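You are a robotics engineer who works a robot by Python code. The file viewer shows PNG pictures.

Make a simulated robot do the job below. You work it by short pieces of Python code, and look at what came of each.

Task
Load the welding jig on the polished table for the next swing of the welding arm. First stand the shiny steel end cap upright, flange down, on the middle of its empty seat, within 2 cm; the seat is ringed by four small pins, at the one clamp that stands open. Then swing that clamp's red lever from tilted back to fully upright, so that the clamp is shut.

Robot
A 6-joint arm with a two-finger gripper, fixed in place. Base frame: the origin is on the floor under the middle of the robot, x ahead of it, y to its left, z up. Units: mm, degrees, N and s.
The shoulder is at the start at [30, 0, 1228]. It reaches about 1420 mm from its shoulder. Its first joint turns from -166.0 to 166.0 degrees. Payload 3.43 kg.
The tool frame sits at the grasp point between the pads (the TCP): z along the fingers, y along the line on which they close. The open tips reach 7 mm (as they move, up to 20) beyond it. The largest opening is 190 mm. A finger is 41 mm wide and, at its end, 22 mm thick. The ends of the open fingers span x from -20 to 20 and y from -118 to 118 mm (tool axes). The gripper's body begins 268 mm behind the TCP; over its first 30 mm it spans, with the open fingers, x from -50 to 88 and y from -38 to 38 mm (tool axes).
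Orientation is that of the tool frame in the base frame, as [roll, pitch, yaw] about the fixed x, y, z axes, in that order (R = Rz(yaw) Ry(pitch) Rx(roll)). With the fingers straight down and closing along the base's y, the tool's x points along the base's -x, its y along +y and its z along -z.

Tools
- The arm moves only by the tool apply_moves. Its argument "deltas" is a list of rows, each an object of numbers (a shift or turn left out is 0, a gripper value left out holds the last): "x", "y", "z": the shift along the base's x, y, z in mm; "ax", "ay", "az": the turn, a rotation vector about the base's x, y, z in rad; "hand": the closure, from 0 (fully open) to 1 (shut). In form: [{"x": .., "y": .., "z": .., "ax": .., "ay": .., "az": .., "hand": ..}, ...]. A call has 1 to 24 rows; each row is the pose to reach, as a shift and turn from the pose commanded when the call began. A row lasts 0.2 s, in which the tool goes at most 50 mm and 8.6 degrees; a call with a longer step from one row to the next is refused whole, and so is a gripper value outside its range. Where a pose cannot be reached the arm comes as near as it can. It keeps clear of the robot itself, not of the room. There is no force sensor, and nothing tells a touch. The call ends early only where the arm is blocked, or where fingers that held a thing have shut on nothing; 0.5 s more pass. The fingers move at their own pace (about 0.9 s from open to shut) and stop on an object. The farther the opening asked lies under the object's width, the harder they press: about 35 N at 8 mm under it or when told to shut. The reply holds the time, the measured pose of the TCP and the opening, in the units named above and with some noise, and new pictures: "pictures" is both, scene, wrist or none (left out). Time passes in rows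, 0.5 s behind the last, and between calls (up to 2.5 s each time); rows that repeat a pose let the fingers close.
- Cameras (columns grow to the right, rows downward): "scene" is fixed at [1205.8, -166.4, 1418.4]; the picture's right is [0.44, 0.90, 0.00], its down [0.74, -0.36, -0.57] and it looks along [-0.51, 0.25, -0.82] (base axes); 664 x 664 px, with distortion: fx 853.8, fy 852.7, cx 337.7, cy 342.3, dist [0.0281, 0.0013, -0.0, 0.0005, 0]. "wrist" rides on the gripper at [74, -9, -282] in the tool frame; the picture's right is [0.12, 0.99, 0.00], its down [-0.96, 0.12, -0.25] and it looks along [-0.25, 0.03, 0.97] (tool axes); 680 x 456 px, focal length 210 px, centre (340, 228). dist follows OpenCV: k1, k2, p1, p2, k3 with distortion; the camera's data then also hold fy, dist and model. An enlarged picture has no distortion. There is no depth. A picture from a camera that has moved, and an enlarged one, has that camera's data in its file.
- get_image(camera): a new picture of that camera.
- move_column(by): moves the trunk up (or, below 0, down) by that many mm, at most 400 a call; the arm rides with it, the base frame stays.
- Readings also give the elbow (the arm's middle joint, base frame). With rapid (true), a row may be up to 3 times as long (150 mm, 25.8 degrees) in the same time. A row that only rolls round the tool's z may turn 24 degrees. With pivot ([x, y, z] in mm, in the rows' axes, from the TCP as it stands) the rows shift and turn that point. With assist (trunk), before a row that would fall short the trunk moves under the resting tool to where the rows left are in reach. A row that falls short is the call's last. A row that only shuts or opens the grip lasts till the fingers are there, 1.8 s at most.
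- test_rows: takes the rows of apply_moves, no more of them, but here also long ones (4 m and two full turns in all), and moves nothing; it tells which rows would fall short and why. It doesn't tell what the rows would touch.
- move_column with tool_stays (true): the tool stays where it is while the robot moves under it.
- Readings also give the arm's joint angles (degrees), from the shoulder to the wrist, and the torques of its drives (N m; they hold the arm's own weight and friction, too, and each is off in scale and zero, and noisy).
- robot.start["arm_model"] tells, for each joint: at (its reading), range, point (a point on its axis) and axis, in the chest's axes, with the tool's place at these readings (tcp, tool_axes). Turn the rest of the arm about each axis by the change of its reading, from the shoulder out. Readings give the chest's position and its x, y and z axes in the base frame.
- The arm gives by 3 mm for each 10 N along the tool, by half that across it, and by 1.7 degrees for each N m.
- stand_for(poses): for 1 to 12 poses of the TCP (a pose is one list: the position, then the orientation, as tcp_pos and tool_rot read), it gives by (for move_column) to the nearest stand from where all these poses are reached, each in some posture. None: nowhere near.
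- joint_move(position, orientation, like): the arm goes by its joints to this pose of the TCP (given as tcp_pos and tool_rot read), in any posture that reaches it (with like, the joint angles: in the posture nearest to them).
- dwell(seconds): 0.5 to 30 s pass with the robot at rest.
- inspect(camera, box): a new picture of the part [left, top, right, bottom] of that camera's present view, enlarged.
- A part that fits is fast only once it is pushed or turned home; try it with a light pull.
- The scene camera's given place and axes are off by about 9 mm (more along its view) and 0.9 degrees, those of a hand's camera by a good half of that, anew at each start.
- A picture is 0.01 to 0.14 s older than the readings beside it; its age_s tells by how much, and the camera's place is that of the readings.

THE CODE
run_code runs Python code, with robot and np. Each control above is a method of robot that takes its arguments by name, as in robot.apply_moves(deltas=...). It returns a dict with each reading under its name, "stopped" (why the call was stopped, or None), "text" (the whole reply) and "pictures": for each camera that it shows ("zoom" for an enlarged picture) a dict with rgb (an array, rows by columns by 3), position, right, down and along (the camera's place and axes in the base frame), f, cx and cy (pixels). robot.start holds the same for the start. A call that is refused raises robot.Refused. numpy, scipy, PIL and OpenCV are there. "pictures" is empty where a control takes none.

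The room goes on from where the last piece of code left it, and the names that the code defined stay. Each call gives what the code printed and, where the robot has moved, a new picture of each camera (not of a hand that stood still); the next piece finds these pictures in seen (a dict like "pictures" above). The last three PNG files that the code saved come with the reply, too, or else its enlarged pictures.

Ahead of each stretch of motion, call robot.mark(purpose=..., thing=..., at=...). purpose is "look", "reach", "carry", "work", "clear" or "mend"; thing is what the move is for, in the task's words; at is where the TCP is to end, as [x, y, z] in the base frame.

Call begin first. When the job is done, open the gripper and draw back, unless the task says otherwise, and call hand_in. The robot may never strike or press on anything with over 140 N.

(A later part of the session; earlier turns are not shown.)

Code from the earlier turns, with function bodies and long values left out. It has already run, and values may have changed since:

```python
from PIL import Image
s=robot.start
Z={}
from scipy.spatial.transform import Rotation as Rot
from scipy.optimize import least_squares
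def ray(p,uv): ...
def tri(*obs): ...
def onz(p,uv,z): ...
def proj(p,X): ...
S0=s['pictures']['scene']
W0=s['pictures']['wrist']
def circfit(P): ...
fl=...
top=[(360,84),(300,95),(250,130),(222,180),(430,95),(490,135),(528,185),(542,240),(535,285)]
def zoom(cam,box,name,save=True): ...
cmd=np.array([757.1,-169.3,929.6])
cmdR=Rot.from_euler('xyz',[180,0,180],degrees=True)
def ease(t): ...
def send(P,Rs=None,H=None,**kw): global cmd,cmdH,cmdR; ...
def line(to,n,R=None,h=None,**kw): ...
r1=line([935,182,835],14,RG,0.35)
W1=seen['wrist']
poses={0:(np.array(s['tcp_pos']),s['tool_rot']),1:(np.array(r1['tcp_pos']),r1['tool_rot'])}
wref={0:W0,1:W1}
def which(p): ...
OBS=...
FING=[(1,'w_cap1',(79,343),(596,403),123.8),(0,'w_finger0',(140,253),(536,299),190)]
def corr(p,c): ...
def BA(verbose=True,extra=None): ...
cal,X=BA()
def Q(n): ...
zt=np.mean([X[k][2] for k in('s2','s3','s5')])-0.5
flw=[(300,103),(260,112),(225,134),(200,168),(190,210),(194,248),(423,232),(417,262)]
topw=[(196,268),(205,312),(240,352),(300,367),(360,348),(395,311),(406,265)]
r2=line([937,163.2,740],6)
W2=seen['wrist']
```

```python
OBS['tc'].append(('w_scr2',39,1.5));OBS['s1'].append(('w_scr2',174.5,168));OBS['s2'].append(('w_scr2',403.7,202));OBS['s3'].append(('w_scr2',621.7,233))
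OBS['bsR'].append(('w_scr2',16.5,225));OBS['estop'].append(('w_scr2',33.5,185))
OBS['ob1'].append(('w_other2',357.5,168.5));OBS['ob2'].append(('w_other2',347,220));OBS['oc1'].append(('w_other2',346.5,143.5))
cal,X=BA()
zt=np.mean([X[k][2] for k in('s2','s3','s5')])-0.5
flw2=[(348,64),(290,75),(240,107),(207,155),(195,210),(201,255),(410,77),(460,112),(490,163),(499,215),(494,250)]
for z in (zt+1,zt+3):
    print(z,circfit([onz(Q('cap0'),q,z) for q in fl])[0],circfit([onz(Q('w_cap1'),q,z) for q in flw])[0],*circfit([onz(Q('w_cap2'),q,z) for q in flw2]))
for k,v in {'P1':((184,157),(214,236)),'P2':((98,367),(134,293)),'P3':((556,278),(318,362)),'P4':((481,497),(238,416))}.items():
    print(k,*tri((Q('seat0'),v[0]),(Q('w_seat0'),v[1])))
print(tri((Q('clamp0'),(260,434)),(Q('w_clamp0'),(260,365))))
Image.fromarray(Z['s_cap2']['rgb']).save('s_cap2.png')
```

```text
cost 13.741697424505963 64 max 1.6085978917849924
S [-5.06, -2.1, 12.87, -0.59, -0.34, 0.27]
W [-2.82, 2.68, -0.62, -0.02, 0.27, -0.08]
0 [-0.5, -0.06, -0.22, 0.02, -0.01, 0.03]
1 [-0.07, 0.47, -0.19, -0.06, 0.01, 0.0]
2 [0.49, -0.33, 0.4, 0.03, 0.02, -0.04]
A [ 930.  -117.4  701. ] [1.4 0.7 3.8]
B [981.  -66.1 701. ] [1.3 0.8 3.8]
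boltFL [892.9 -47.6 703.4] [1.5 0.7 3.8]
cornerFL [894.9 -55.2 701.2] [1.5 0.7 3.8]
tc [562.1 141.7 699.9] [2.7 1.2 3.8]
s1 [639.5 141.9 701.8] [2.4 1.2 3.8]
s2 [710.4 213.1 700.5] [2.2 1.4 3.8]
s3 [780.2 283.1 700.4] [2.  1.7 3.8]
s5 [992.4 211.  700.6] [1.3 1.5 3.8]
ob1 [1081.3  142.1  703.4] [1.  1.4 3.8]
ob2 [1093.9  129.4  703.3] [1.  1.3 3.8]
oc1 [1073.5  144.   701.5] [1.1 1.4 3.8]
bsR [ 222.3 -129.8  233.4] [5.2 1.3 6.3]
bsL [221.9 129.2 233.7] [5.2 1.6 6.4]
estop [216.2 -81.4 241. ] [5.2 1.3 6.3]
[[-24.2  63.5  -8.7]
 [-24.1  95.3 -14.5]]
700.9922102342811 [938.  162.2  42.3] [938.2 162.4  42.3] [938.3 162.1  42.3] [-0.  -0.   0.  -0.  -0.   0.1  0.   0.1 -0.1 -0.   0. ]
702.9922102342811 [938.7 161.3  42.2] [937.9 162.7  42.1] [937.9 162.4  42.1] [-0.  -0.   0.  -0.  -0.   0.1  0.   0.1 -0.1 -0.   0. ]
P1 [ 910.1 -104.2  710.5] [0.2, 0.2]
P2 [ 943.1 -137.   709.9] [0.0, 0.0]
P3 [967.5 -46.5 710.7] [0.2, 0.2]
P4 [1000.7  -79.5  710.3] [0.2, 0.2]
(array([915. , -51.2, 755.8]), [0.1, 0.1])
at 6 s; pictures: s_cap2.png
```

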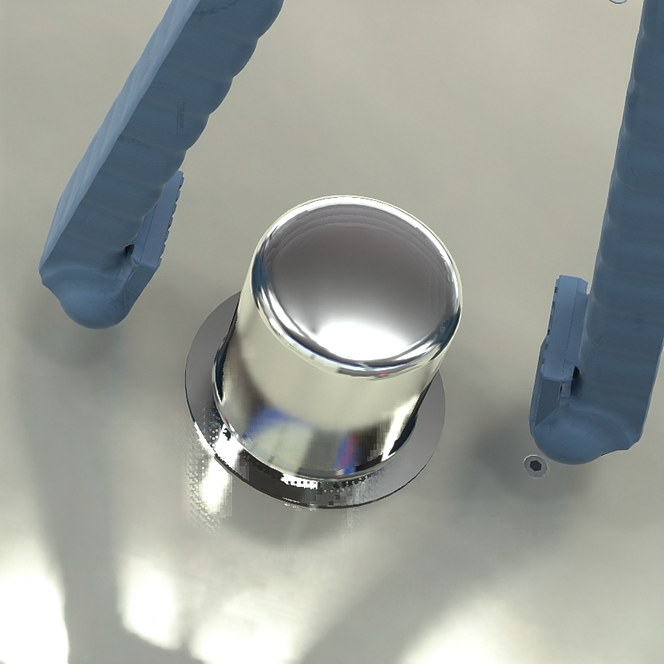

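```python
r3=send([cmd.copy()],None,[0.76])
zoom('wrist',[280,185,400,265],'w_cap3')
zoom('scene',[470,350,620,500],'cap3')
```

```text
t: 6.6
tcp_pos: [936.0, 164.8, 742.6]
tool_rot: [-179.9, 0.0, 135.2]
opening: 64.7
joint angles: [-10.3, 69.7, 0.0, 57.5, -0.1, 52.8, 55.2]
joint torques: [-2.37, -53.08, -1.2, -17.09, 0.17, -0.52, 0.7]
elbow: [570.4, 98.5, 1382.2]
joints allow a turn about the tool's z of: [110.0, -220.0]
trunk travel left (down, up): [-205.0, 235.0]
chest position: [1.4, -0.8, 1226.7]
chest axes: [[1.0, 0.0001, -0.0012], [-0.0001, 1.0, 0.0], [0.0012, 0.0, 1.0]]
stopped None cmd [937.  163.2 740. ]
at 7 s; pictures: scene, wrist, w_cap3.png, cap3.png
```

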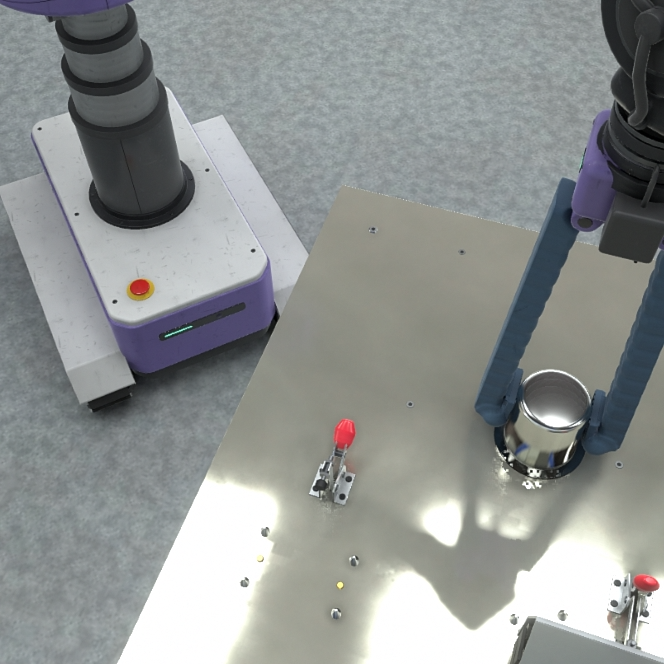

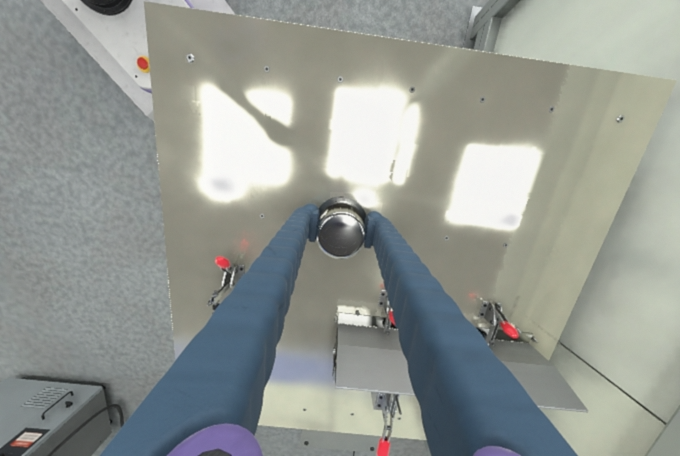

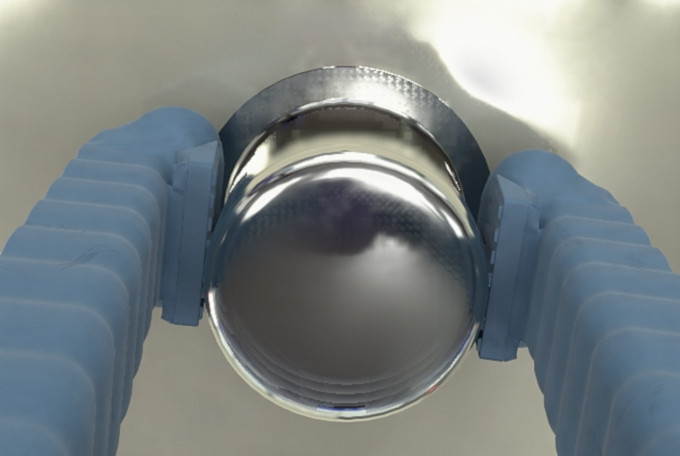

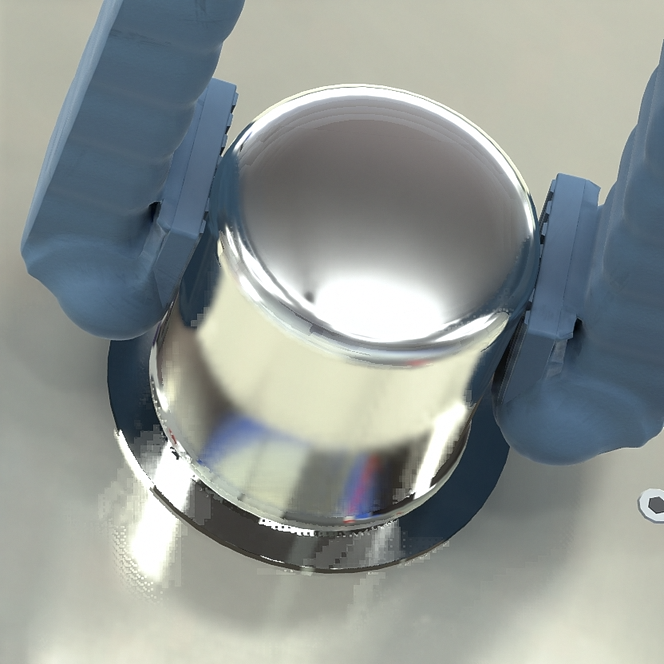

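```python
from scipy.interpolate import CubicSpline
W3=seen['wrist']
def spline(wps,n):
    wps=np.array([cmd]+list(wps),float)
    d=np.r_[0,np.cumsum(np.linalg.norm(np.diff(wps,axis=0),axis=1))]
    cs=CubicSpline(d,wps,bc_type='natural')
    return [cs(d[-1]*ease((i+1)/n)) for i in range(n)]
P=spline([(938,160,765),(941,140,800),(948,80,828),(956,0,835),(961,-60,832),(961,-92,813),(958,-95,785),(954.5,-91,762)],18)
robot.mark(purpose='carry',thing='shiny steel end cap',at=[954,-90.5,741])
r4=send(P)
zoom('wrist',[280,160,400,270],'w_cap4')
zoom('scene',[220,470,390,640],'cap4')
```

```text
t: 10.7
tcp_pos: [953.0, -91.6, 763.3]
tool_rot: [-179.8, 0.2, 135.3]
opening: 64.7
joint angles: [5.5, 68.8, 0.0, 56.3, -0.4, 54.8, 39.6]
joint torques: [-2.92, -57.01, -1.32, -17.74, 0.27, -0.54, 0.7]
elbow: [577.4, -51.8, 1394.3]
joints allow a turn about the tool's z of: [130.0, -210.0]
trunk travel left (down, up): [-205.0, 235.0]
chest position: [1.6, -0.8, 1226.7]
chest axes: [[1.0, 0.0, -0.0014], [0.0, 1.0, 0.0], [0.0014, 0.0, 1.0]]
stopped None cmd [954.5 -91.  762. ]
at 11 s; pictures: scene, wrist, w_cap4.png, cap4.png
```

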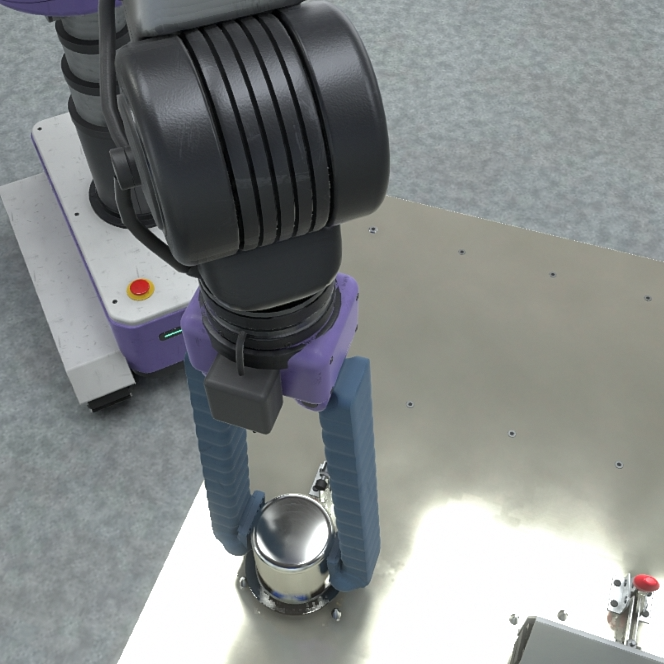

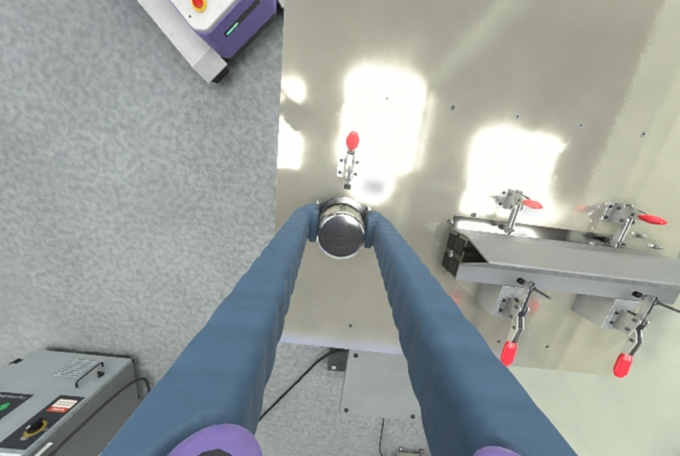

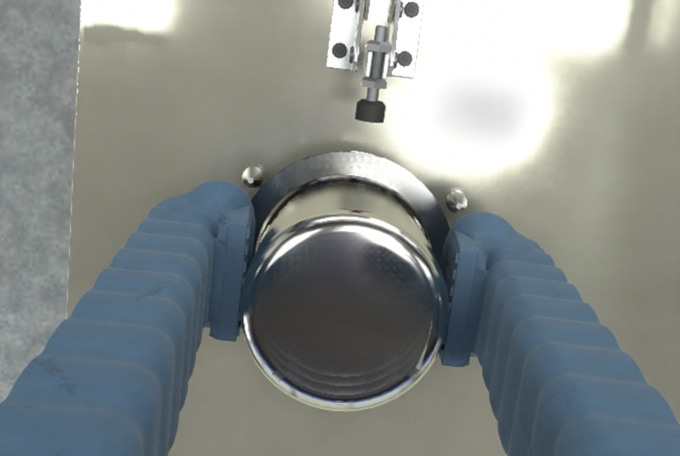

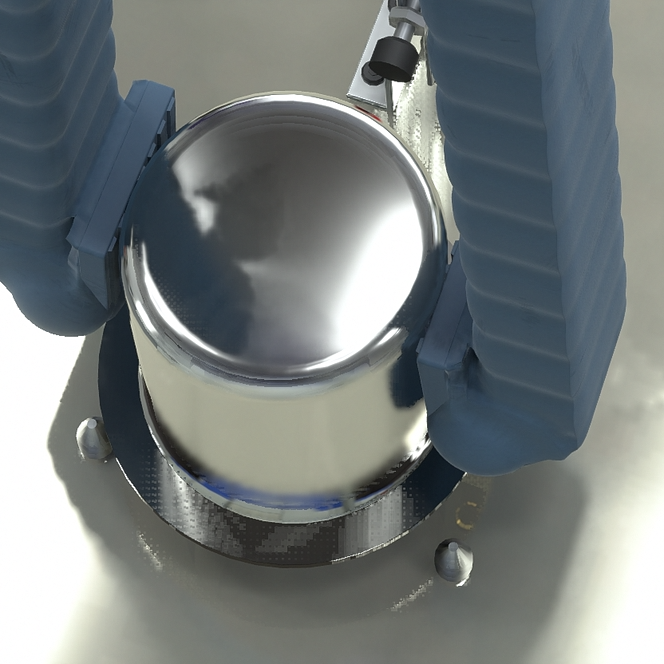

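```python
W4=seen['wrist'];Z['W4']=W4;wref[4]=W4;poses[4]=(np.array(r4['tcp_pos']),r4['tool_rot'])
zoom('wrist',[295,122,409,198],'w_clamp4')
zoom('wrist',[285,170,399,246],'w_pins4')
zoom('wrist',[460,170,574,246],'w_other4')
```

```text
at 11 s; pictures: w_clamp4.png, w_pins4.png, w_other4.png
```

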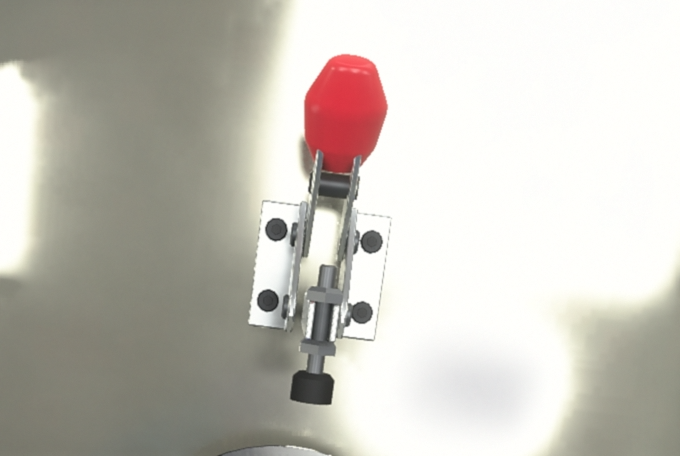

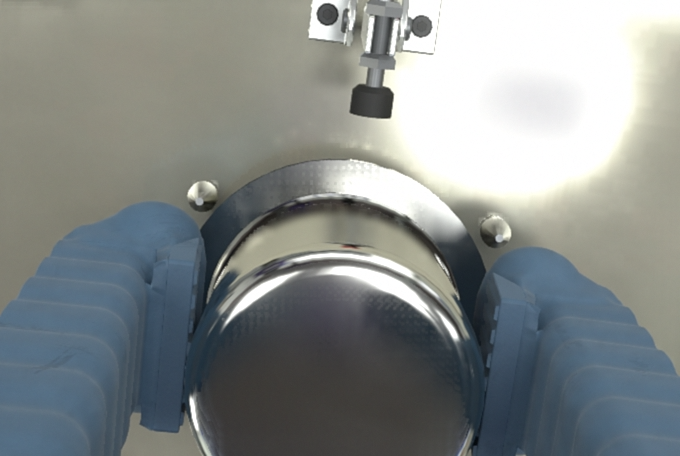

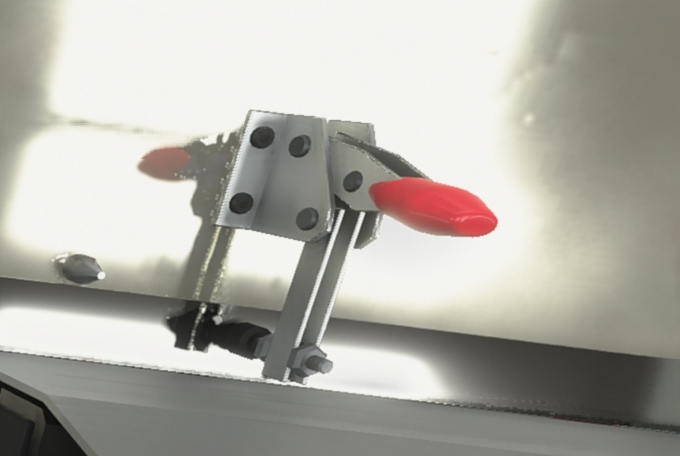

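```python
OBS['boltFL'].append(('w_clamp4',267.5,300.5));OBS['cornerFL'].append(('w_clamp4',248.5,324.5))
OBS['boltBL']=[('w_clamp0',302,176),('w_clamp4',276,229.5)]
OBS['boltFR']=[('clamp0',370,492),('w_clamp4',362,313)]
OBS['boltBR']=[('clamp0',402,402.5),('w_clamp4',372,241.5)]
OBS['ob1'].append(('w_other4',264,137));OBS['ob2'].append(('w_other4',242.5,203));OBS['oc1'].append(('w_other4',251,110))
OBS['P1']=[('seat0',184,157),('w_pins4',199.5,202)]
OBS['P3']=[('seat0',556,278),('w_pins4',499.5,238.5)]
cal,X=BA()
zt=np.mean([X[k][2] for k in('s2','s3','s5')])-0.5
zp=(X['P1'][2]+X['P3'][2])/2
pins=np.array([onz(Q('seat0'),q,zp) for q in [(184,157),(98,367),(556,278),(481,497)]]);print(pins,pins.mean(0),circfit(pins),(X['A']+X['B'])/2)
fs=[(101,345),(98,380),(103,425),(118,467),(150,512),(200,547),(250,562),(300,566),(360,556),(410,531),(445,499),(463,474)]
fw=[(202,227),(230,198),(270,173),(310,161),(350,159),(400,171),(440,197),(470,230),(487,266)]
for z in (zt+20,zt+23,zt+26):
    print(z,*circfit([onz(Q('cap4'),q,z) for q in fs]),*circfit([onz(Q('w_pins4'),q,z) for q in fw]))
print(circfit([onz(Q('cap0'),q,zt+2) for q in fl])[0])
```

```text
cost 16.426731758043775 79 max 1.6613329522781346
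S [-5.47, -1.3, 13.29, -0.56, -0.31, 0.2]
W [-3.09, 3.25, -0.74, -0.07, 0.26, -0.09]
0 [-0.45, 0.05, -0.19, 0.0, -0.01, 0.02]
1 [0.02, 0.45, -0.1, -0.05, 0.02, -0.01]
2 [0.63, -0.28, 0.34, 0.04, 0.03, -0.05]
4 [-0.29, -0.14, -0.06, 0.01, -0.04, 0.03]
A [ 931.  -117.4  702.3] [1.  0.7 3.6]
B [981.9 -66.2 702.3] [1.  0.7 3.6]
boltFL [894.  -47.7 704.5] [1.1 0.7 3.6]
cornerFL [895.9 -55.4 702.3] [1.1 0.7 3.6]
tc [563.4 140.9 700.9] [1.8 0.9 3.6]
s1 [640.7 141.2 702.7] [1.6 0.9 3.6]
s2 [711.5 212.3 701.6] [1.5 1.  3.6]
s3 [781.  282.2 701.5] [1.5 1.2 3.6]
s5 [992.8 210.4 701.7] [1.1 1.1 3.6]
ob1 [1081.5  141.8  704.5] [0.9 1.1 3.6]
ob2 [1094.2  129.1  704.4] [0.9 1.1 3.6]
oc1 [1073.8  143.5  702.5] [0.9 1.1 3.6]
bsR [ 225.9 -129.8  236.6] [4.  1.3 5.5]
bsL [225.4 128.3 237.1] [4.  1.4 5.6]
estop [219.8 -81.6 244.1] [4.  1.2 5.5]
boltBL [881.4 -34.8 703.8] [1.1 0.7 3.7]
boltFR [912.  -29.7 705.1] [1.1 0.7 3.6]
boltBR [899.1 -17.  704.7] [1.1 0.7 3.6]
P1 [ 911.6 -104.1  712.9] [1.  0.7 3.6]
P3 [968.6 -46.6 712.8] [1.  0.7 3.6]
[[-25.1  63.6  -8.5]
 [-25.1  95.3 -14.9]]
[[ 911.6 -104.1  712.9]
 [ 944.8 -137.   712.9]
 [ 968.6  -46.6  712.9]
 [1001.8  -79.6  712.9]] [956.7 -91.8 712.9] (array([956.7, -91.8,  46.8]), array([-0.,  0.,  0., -0.])) [956.4 -91.8 702.3]
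721.0939518390991 [955.7 -94.   42.1] [-0.1 -0.1 -0.   0.2  0.3  0.1 -0.4 -0.3  0.1  0.2  0.1 -0.1] [957.7 -94.1  42.6] [ 0.2 -0.1 -0.2 -0.1  0.1  0.2 -0.1  0.  -0.1]
724.0939518390991 [956.7 -94.3  41.9] [-0.1 -0.1 -0.   0.2  0.3  0.1 -0.3 -0.3  0.1  0.2  0.1 -0.1] [957.1 -93.7  42.2] [ 0.2 -0.1 -0.2 -0.1  0.1  0.2 -0.1  0.  -0.1]
727.0939518390991 [957.7 -94.6  41.7] [-0.1 -0.1 -0.   0.2  0.3  0.1 -0.3 -0.3  0.1  0.2  0.1 -0.1] [956.5 -93.2  41.8] [ 0.2 -0.1 -0.2 -0.1  0.1  0.2 -0.1  0.  -0.1]
[938.9 161.2  42.1]
at 11 s; pictures: none, as the robot has not moved
```

```python
robot.mark(purpose='carry',thing='shiny steel end cap',at=[954.3,-88.8,740])
r5=send([(954.4,-89.6,759),(954.3,-88.8,754),(954.3,-88.8,748),(954.3,-88.8,743),(954.3,-88.8,739.7)])
zoom('wrist',[285,170,399,246],'w_pins5')
zoom('scene',[220,470,390,640],'cap5')
```

```text
t: 12.0
tcp_pos: [951.7, -88.9, 740.6]
tool_rot: [-179.8, 0.3, 135.3]
opening: 64.7
joint angles: [5.3, 70.2, 0.0, 56.2, -0.4, 53.4, 39.7]
joint torques: [-3.07, -55.27, -1.1, -16.36, 0.14, -0.67, 0.7]
elbow: [577.6, -49.7, 1376.1]
joints allow a turn about the tool's z of: [130.0, -210.0]
trunk travel left (down, up): [-205.0, 235.0]
chest position: [1.5, -0.8, 1226.7]
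chest axes: [[1.0, 0.0, -0.0013], [0.0, 1.0, 0.0], [0.0013, 0.0, 1.0]]
stopped None cmd [954.3 -88.8 739.7]
at 12 s; pictures: scene, wrist, w_pins5.png, cap5.png
```

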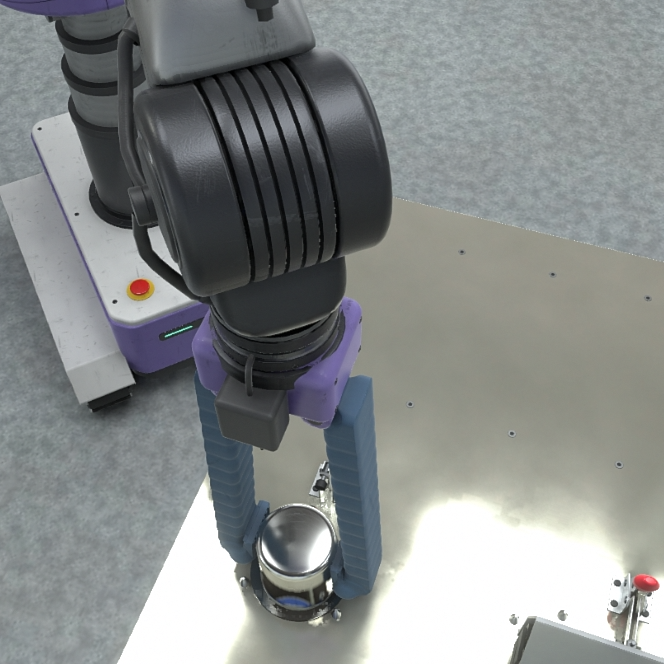

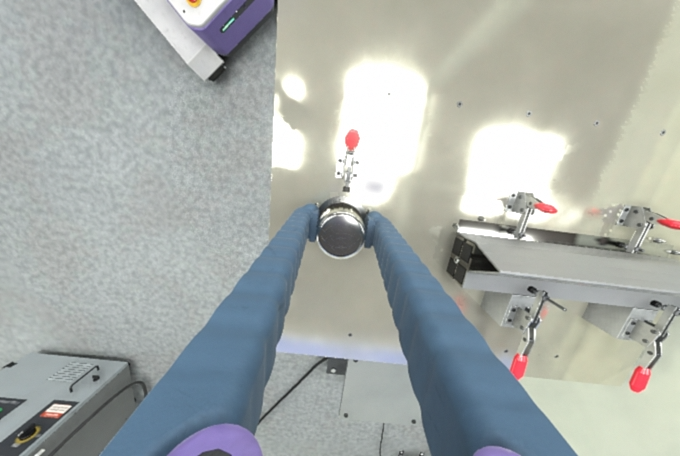

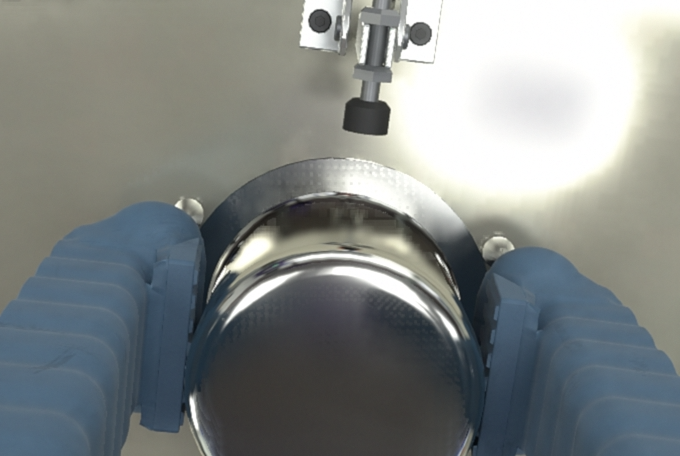

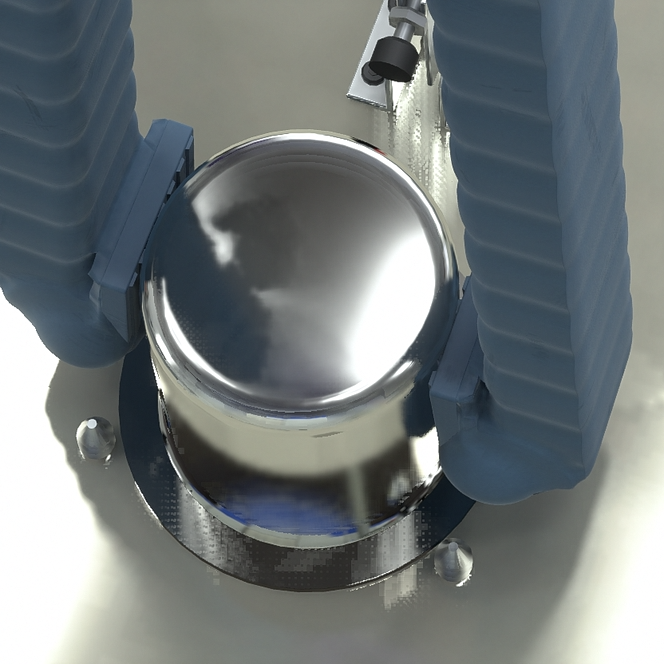

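```python
W5=seen['wrist'];wref[5]=W5;poses[5]=(np.array(r5['tcp_pos']),r5['tool_rot'])
fs5=[(124,362),(119,405),(125,455),(145,503),(180,546),(220,573),(270,588),(320,590),(370,582),(420,559),(455,528),(472,504)]
print(*circfit([onz(Q('cap5'),q,zt+2) for q in fs5]))
seat=np.array([956.7,-91.8,zt]);ang=np.radians(45.2)
V=np.array([np.cos(ang),np.sin(ang),0]);U=np.array([np.sin(ang),-np.cos(ang),0]);Wz=np.array([0,0,1.])
J=np.c_[U,V,Wz]
def tj(Xw): return (Xw-seat)@J
def fj(u,v,w): return seat+J@np.array([u,v,w])
def onv(p,uv,v):
    o,d=ray(p,uv);return tj(o+d*(v-(o-seat)@V)/(d@V))
for k in('boltFL','boltBL','boltFR','boltBR','ob1','ob2'):print(k,tj(X[k]))
print('open: pivot',tj(tri((Q('w_clamp0'),(313,199)),(Q('w_clamp4'),(293,235)))[0]),'R',tj(tri((Q('clamp0'),(377,382)),(Q('w_clamp4'),(358,243)))[0]),onv(Q('clamp0'),(377,382),8.5),onv(Q('w_clamp0'),(313,199),-8.5))
print('arm pivot',onv(Q('w_clamp0'),(269,250),-8.5),'link',onv(Q('w_clamp0'),(365,202),-6.5))
print('tip',onv(Q('w_clamp0'),(475,203),0),tj(tri((Q('w_clamp0'),(475,203)),(Q('w_clamp4'),(352,62)),(Q('clamp0'),(398,103)))[0]))
print('handle outline',[onv(Q('w_clamp0'),q,0) for q in [(392,210),(435,203),(430,233),(425,172),(460,230),(465,178)]])
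print('pad',onv(Q('w_clamp0'),(248,372),0),onv(Q('w_clamp0'),(345,311),0))
vo=tj(X['ob1'])[1]+12.6;du=tj(X['ob1'])[0]-tj(X['boltBL'])[0]
off=np.array([du,vo,0])
print('shut: pivot',onv(Q('w_other4'),(299,146),vo-8.5)-off,'arm',onv(Q('w_other4'),(306,219),vo-8.5)-off,'link',onv(Q('w_other4'),(352,181),vo-6.5)-off)
print('tip',tj(tri((Q('w_other4'),(491,222)),(Q('other0'),(604,324)),(Q('w_other2'),(439,335)))[0])-off,onv(Q('w_other4'),(491,222),vo)-off,onv(Q('w_other4'),(385,197),vo)-off)
zoom('wrist',[295,122,409,198],'w_clamp5')
zoom('wrist',[470,175,584,251],'w_other5')
zoom('wrist',[566,185,680,261],'w_otherb5')
```

```text
[956.7 -91.6  41.9] [ 0.1 -0.1 -0.1  0.   0.2  0.2 -0.2 -0.4 -0.   0.3  0.1 -0.2]
boltFL [-75.6 -12.9   3.4]
boltBL [-93.6 -12.7   2.7]
boltFR [-75.5  12.6   4. ]
boltBR [-93.6  12.5   3.6]
ob1 [-76.  253.7   3.4]
ob2 [-58.1 253.6   3.3]
open: pivot [-92.5  -8.2   9.7] R [-92.3   8.3  11.8] [-91.6   8.5  13.2] [-92.6  -8.5  10.5]
arm pivot [-74.7  -8.5  20.8] link [-104.6   -6.5   26.3]
tip [-128.6    0.    49.5] [-127.9    0.3   47.5]
handle outline [array([-109.2,    0. ,   26.5]), array([-120. ,    0. ,   37.2]), array([-114.4,   -0. ,   49.1]), array([-122.7,   -0. ,   19.3]), array([-121.3,   -0. ,   56.7]), array([-130.5,    0. ,   35.3])]
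pad [-53.5   0.   55. ] [-84.4   0.   57.5]
shut: pivot [-92.6  -8.5  10.9] arm [-74.5  -8.5  20.7] link [-85.7  -6.5  28.4]
tip [-80.7  -0.1  59.5] [-81.2   0.   61.1] [-82.9   0.   31.9]
at 12 s; pictures: w_clamp5.png, w_other5.png, w_otherb5.png
```

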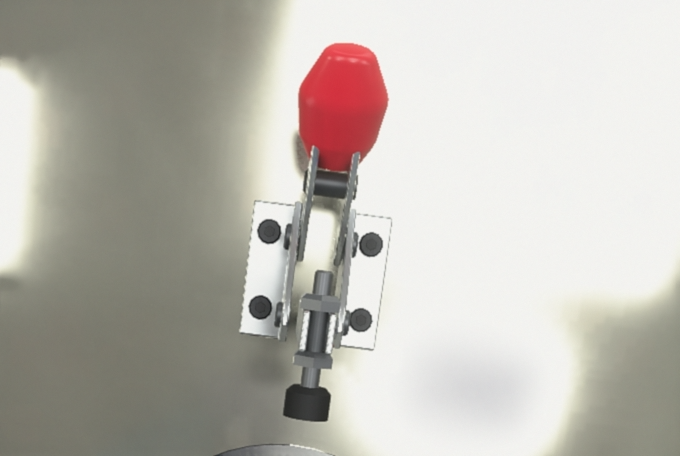

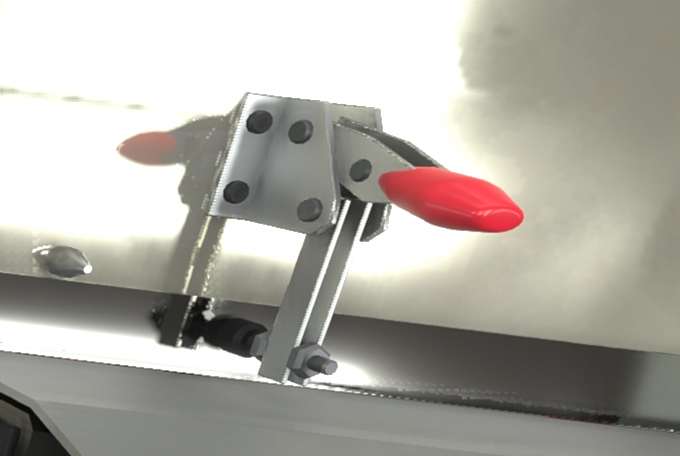

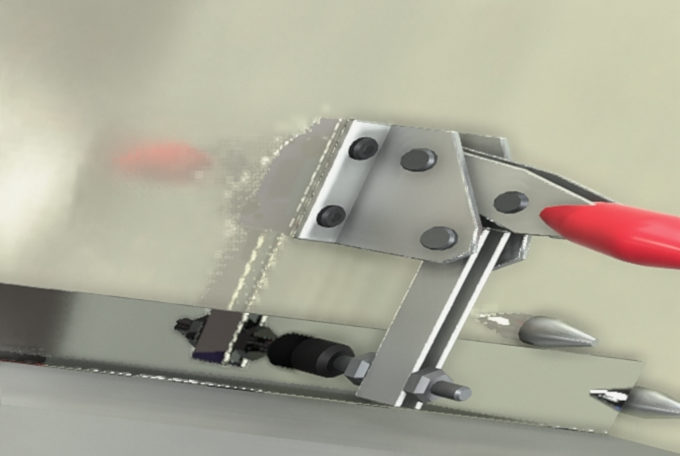

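```python
t5,e5=poses[5];R5=Rot.from_euler('xyz',e5,degrees=True)
for nm,a,b in [('L -x inner',(126,290),(179,432)),('L -x outer',(90,275),(141,425)),('L +x inner',(190,128),(193,265)),('L +x outer',(160,119),(168,261))]:
    Xw,e=tri((Q('cap5'),a),(Q('w_pins5'),b));print(nm,R5.inv().apply(Xw-t5),e)
print('cap centre in tool',R5.inv().apply(np.array([956.7,-91.6,zt])-t5))
for q in [(299,100),(388,100),(300,135),(378,143),(326,50),(374,53)]:
    print(q,tj(onz(Q('w_clamp5'),q,zt+42)))
piv=np.array([-92.6,10.7])
def RL(a): # lean of the hand's body toward the seat by a degrees
    return Rot.from_rotvec(V*np.radians(a))*Rot.from_euler('xyz',[180,0,135.1],degrees=True)
print(RL(-40).apply([0,0,1])@J)
def arc(g,a):
    r=np.array(g)-piv;c,s_=np.cos(np.radians(a)),np.sin(np.radians(a))
    return piv+np.array([c*r[0]+s_*r[1],-s_*r[0]+c*r[1]])
g0=np.array([-119.5,42.5])
def row(p,R):
    d=p-cmd;a=(R*cmdR.inv()).as_rotvec();return dict(zip(['x','y','z','ax','ay','az'],map(float,[*d,*a])))
for a0 in (-45,-30):
    rows=[row(cmd+[0,0,70],RL(0)),row(fj(-140,0,80),RL(a0))]+[row(fj(arc(g0,a)[0],0,arc(g0,a)[1]),RL(a0+a)) for a in (0,20,40,58)]
    print(a0,robot.test_rows(deltas=rows)['text'])
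print(arc(g0,57))
```

```text
L -x inner [-17.9 -31.1 -28.3] [0.5, 0.5]
L -x outer [-17.3 -39.2 -28.3] [0.6, 0.6]
L +x inner [ 18.7 -31.6 -28.2] [0.4, 0.4]
L +x outer [ 18.7 -37.5 -28.1] [0.3, 0.3]
cap centre in tool [-5.2  1.7 39.5]
(299, 100) [-118.8  -10.1   42. ]
(388, 100) [-121.     8.4   42. ]
(300, 135) [-112.   -9.   42.]
(378, 143) [-112.4    7.5   42. ]
(326, 50) [-129.    -5.7   42. ]
(374, 53) [-129.6    4.2   42. ]
[ 0.6  0.  -0.8]
-45 every row is in reach
-30 would fall short: row 6 (row 6: the arm is stretched; short by 3.0 mm and 4.0 degrees; no clear posture reaches the last pose from here; it does with the tool turned by [-1.0, -14.0, -5.0] degrees about the base axes; with assist the robot looks for a place from which the rows are in reach)
[-80.6  50.6]
at 12 s; pictures: scene, wrist
```

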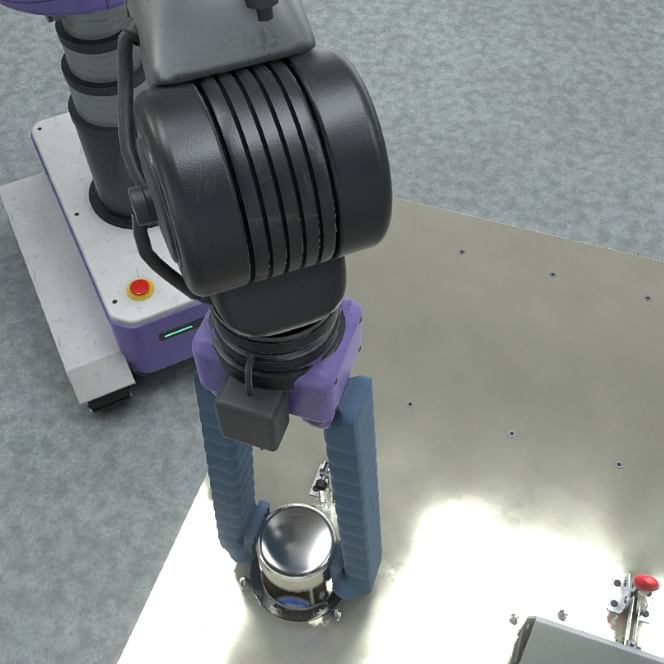

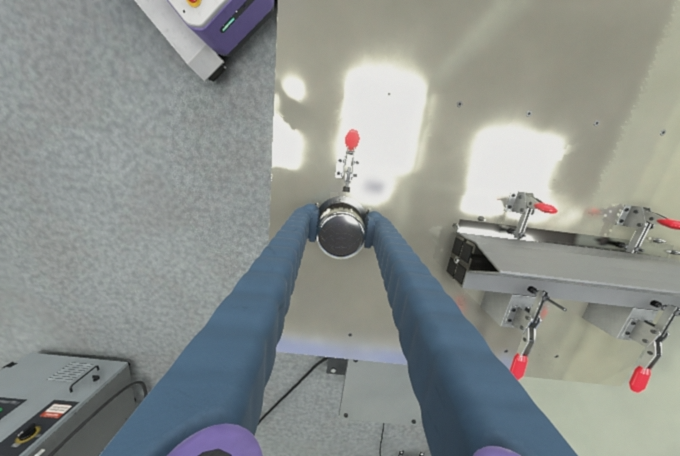

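```python
OFF=np.array([1.0,-1.0,-1.3])   # command minus true place
def cj(u,v,w): return fj(u,v,w)+OFF
end=cj(-30,0,102)
robot.mark(purpose='clear',thing='shiny steel end cap',at=end.tolist())
P=[cmd.copy()]+spline([cj(-10,0,75),end],5)
r6=send(P,None,[0.52]*len(P))
zoom('scene',[220,470,390,640],'cap6')
zoom('wrist',[280,185,400,285],'w_cap6')
```

```text
t: 13.8
tcp_pos: [936.4, -70.8, 803.8]
tool_rot: [-179.9, 0.2, 135.3]
opening: 91.0
joint angles: [4.4, 63.9, 0.0, 62.0, -0.2, 53.9, 40.6]
joint torques: [-3.37, -52.28, -1.8, -17.54, 0.17, -0.37, 0.52]
elbow: [558.8, -43.6, 1438.6]
joints allow a turn about the tool's z of: [130.0, -210.0]
trunk travel left (down, up): [-205.0, 235.0]
chest position: [1.4, -0.7, 1226.7]
chest axes: [[1.0, 0.0, -0.0012], [0.0, 1.0, -0.0001], [0.0012, 0.0001, 1.0]]
stopped None cmd [936.4 -71.7 801.8]
at 14 s; pictures: scene, wrist, cap6.png, w_cap6.png
```

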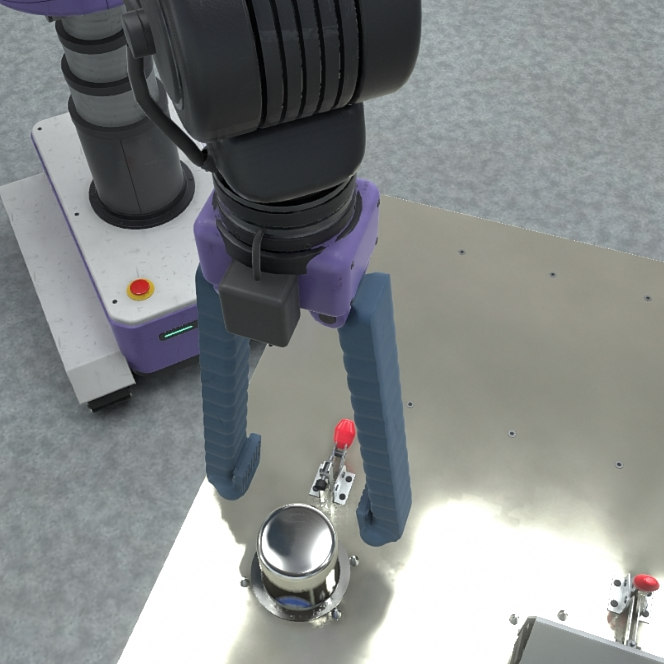

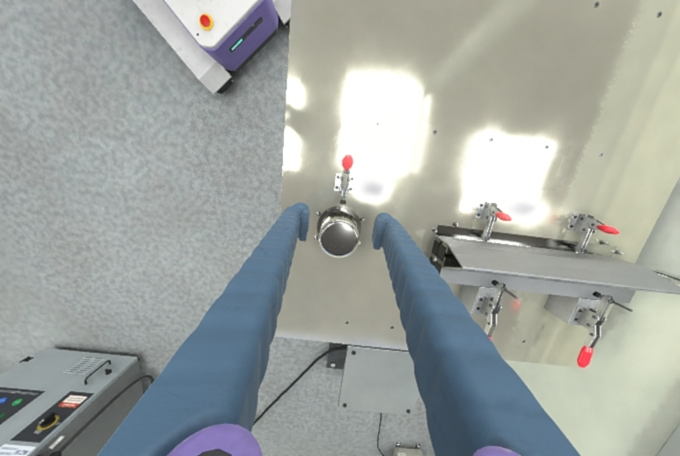

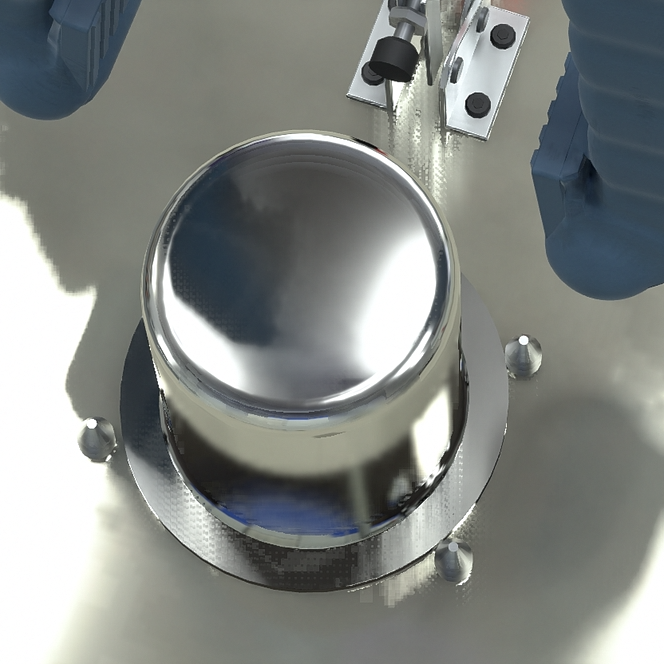

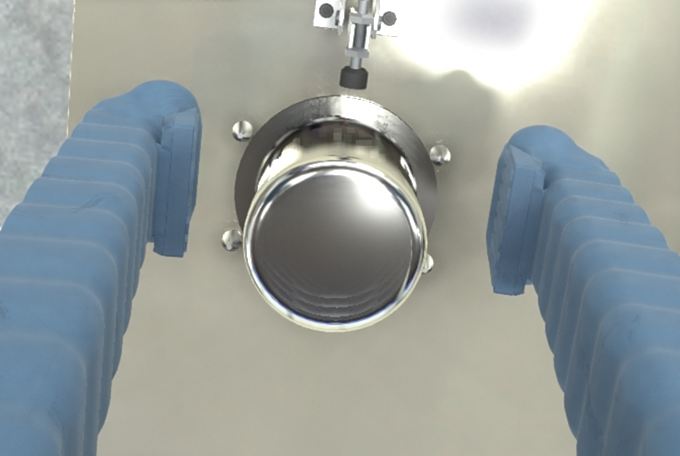

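```python
g0=np.array([-121.3,43.7]);A0=-47
end=cj(g0[0],0,g0[1])
n=14
P=spline([cj(-75,0,102),cj(-115,0,86),cj(-128,0,63),end],n)
fr=[ease(min(1,(i+1)/(n-2))) for i in range(n)]
Rs=[RL(A0*t) for t in fr];H=[0.52+(0.75-0.52)*t for t in fr]
print(robot.test_rows(deltas=[row(p,R) for p,R in zip(P,Rs)])['text'])
robot.mark(purpose='reach',thing="open clamp's red lever",at=end.tolist())
r7=send(P,Rs,H)
zoom('scene',[280,380,410,510],'clamp7')
zoom('wrist',[283,185,397,261],'w_clamp7')
```

```text
every row is in reach
t: 17.3
tcp_pos: [870.3, -6.1, 745.5]
tool_rot: [179.9, 47.0, 135.0]
opening: 47.8
joint angles: [-18.4, 63.3, 0.0, 105.3, -106.1, 42.7, 165.0]
joint torques: [-2.85, -44.62, -1.35, -9.98, -0.25, 0.64, 0.7]
elbow: [532.4, 166.8, 1443.3]
joints allow a turn about the tool's z of: [0.0, -330.0]
trunk travel left (down, up): [-205.0, 235.0]
chest position: [1.1, -0.8, 1226.7]
chest axes: [[1.0, 0.0, -0.001], [0.0, 1.0, 0.0], [0.001, 0.0, 1.0]]
stopped None cmd [871.6  -7.3 743.5]
at 17 s; pictures: scene, wrist, clamp7.png, w_clamp7.png
```

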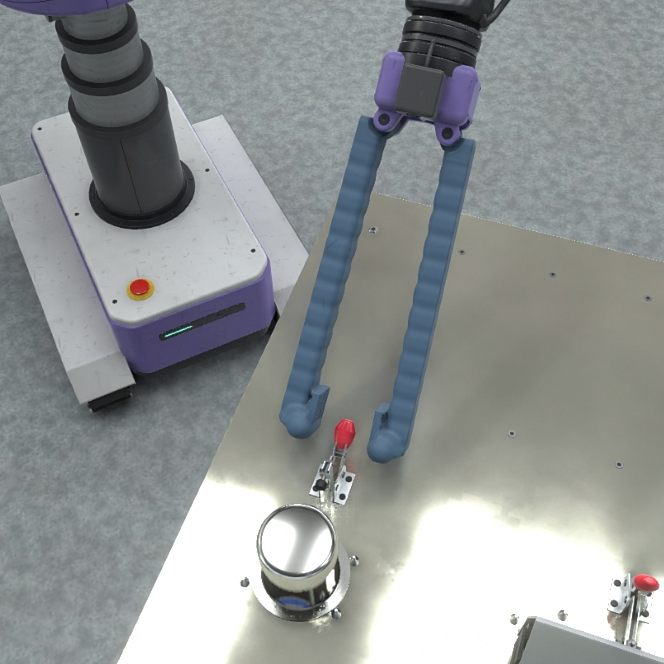

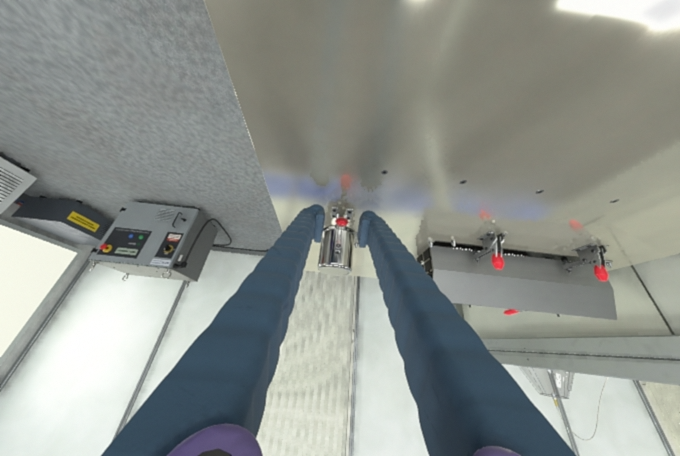

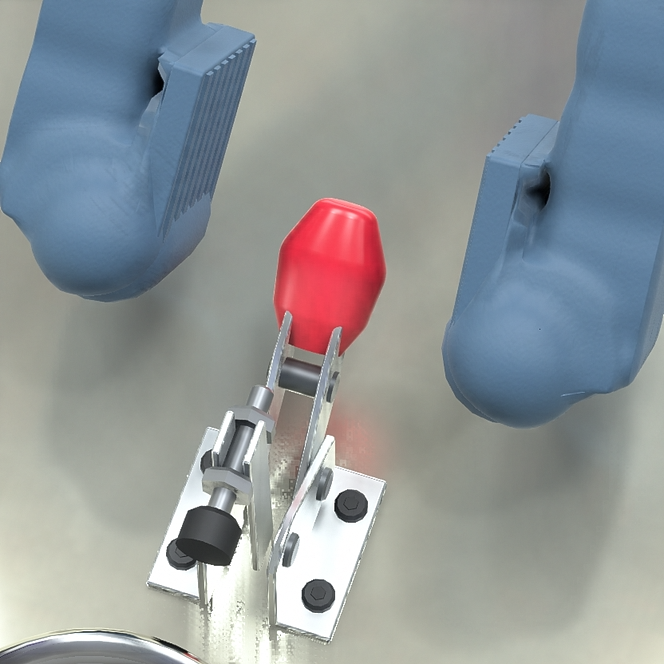

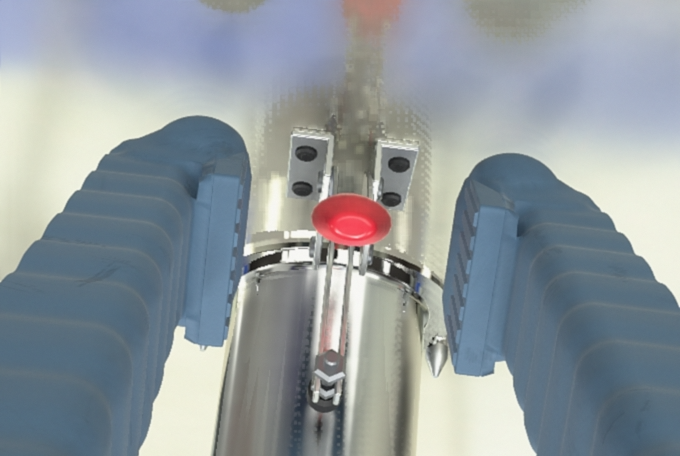

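```python
W7=seen['wrist'];wref[7]=W7;poses[7]=(np.array(r7['tcp_pos']),r7['tool_rot'])
Xold=dict(X)
OBS['boltBL'].append(('w_clamp7',306,155));OBS['boltFL'].append(('w_clamp7',302.5,190.5));OBS['boltBR'].append(('w_clamp7',398,166));OBS['boltFR'].append(('w_clamp7',390,201))
cal,X=BA()
sh=np.mean([X[k]-Xold[k] for k in('boltFL','boltBL','boltFR','boltBR')],0);print('shift',sh,sh@J)
t7,e7=poses[7];R7=Rot.from_euler('xyz',e7,degrees=True)
for nm,a,b in [('tip',(346,203),(349,227)),('wideL',(281,247),(312,216)),('wideR',(386,272),(392,225)),('padL -x inner',(206,77),(223,346)),('padR -x inner',(487,156),(455,373))]:
    Xw,e=tri((Q('clamp7'),a),(Q('w_clamp7'),b));print(nm,R7.inv().apply(Xw-t7),tj(Xw),e)
print('pivot',onv(Q('w_clamp0'),(313,199),-8.5+(sh@J)[1]),'tcp',tj(t7))
```

```text
cost 21.229122256527287 87 max 1.7817963962735244
S [-5.67, -0.17, 14.25, -0.56, -0.3, 0.22]
W [-2.93, 2.96, 0.89, -0.05, 0.26, -0.07]
0 [-0.6, -0.04, -0.24, 0.01, -0.02, 0.02]
1 [-0.07, 0.43, -0.06, -0.05, 0.02, -0.01]
2 [0.52, -0.35, 0.46, 0.04, 0.03, -0.05]
4 [-0.59, -0.19, -0.04, 0.02, -0.06, 0.04]
5 [-0.0, -0.0, -0.0, 0.0, -0.0, 0.0]
7 [0.65, 0.23, -0.11, -0.02, 0.06, 0.0]
A [ 930.9 -117.7  700.1] [0.9 0.7 1.4]
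B [981.8 -66.5 700.1] [0.9 0.7 1.4]
boltFL [893.9 -47.8 702.3] [1.  0.7 1.3]
cornerFL [895.7 -55.5 700.2] [1.  0.7 1.4]
tc [563.1 141.1 698.8] [1.7 0.9 1.5]
s1 [640.4 141.3 700.7] [1.5 0.8 1.6]
s2 [711.3 212.5 699.5] [1.4 1.  1.5]
s3 [780.9 282.4 699.4] [1.4 1.1 1.5]
s5 [992.9 210.4 699.6] [1.  1.1 1.5]
ob1 [1081.7  141.7  702.3] [0.9 1.  1.4]
ob2 [1094.3  129.   702.2] [0.9 1.  1.4]
oc1 [1073.9  143.5  700.3] [0.9 1.  1.4]
bsR [ 224.7 -129.8  233.9] [3.7 1.3 3.9]
bsL [224.3 128.6 234.3] [3.8 1.3 4. ]
estop [218.6 -81.6 241.4] [3.8 1.2 4. ]
boltBL [881.1 -35.  702.2] [1.  0.7 1.3]
boltFR [911.6 -29.8 702.4] [1.  0.7 1.3]
boltBR [898.8 -17.1 702.3] [1.  0.7 1.3]
P1 [ 911.4 -104.4  710.7] [1.  0.7 1.5]
P3 [968.5 -46.8 710.6] [0.9 0.7 1.5]
[[-25.   63.5  -7. ]
 [-25.   95.3 -13.1]]
shift [-0.2 -0.1 -2.3] [-0.1 -0.3 -2.3]
tip [ 6.6 -0.8 -4.1] [-129.2   -0.9   42.3] [0.2, 0.2]
wideL [ 5.7 -9.6  6.6] [-120.8   -9.7   35.7] [0.0, 0.0]
wideR [6.1 9.3 5.6] [-121.7    9.2   36.2] [0.0, 0.0]
padL -x inner [-18.  -25.2 -24.8] [-127.6  -25.3   74.4] [0.3, 0.3]
padR -x inner [-18.   24.7 -25.3] [-127.9   24.6   74.8] [0.2, 0.2]
pivot [-92.7  -8.8   8.6] tcp [-121.7   -0.1   44.4]
at 17 s; pictures: none, as the robot has not moved
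```

```python
piv=np.array([-92.4,8.1]);g1=np.array([-122.3,38.2])
end=cj(g1[0],-0.2,g1[1])
robot.mark(purpose='reach',thing="open clamp's red lever",at=end.tolist())
r8=send([end,end],None,[0.80,0.96])
zoom('scene',[280,380,410,510],'clamp8')
zoom('wrist',[283,185,397,261],'w_clamp8')
n=14;angs=[62*ease((i+1)/n) for i in range(n)]
P=[cj(arc(g1,a)[0],-0.2,arc(g1,a)[1]) for a in angs];Rs=[RL(A0+a) for a in angs]
print(robot.test_rows(deltas=[row(p,R) for p,R in zip(P,Rs)])['text'],tj(P[-1]-OFF))
```

```text
t: 17.9
tcp_pos: [870.5, -6.4, 740.7]
tool_rot: [-179.8, 46.8, 135.1]
opening: 18.4
joint angles: [-18.4, 63.8, 0.0, 105.0, -106.0, 42.8, 165.1]
joint torques: [-2.48, -44.98, -2.12, -7.33, 0.38, 1.32, 0.8]
elbow: [533.0, 170.2, 1438.7]
joints allow a turn about the tool's z of: [0.0, -340.0]
trunk travel left (down, up): [-205.0, 235.0]
chest position: [1.2, -0.7, 1226.7]
chest axes: [[1.0, 0.0, -0.001], [0.0, 1.0, -0.0001], [0.001, 0.0001, 1.0]]
stopped None cmd [870.8  -6.8 738. ]
every row is in reach [-79.9  -0.2  48.6]
at 18 s; pictures: scene, wrist, clamp8.png, w_clamp8.png
```

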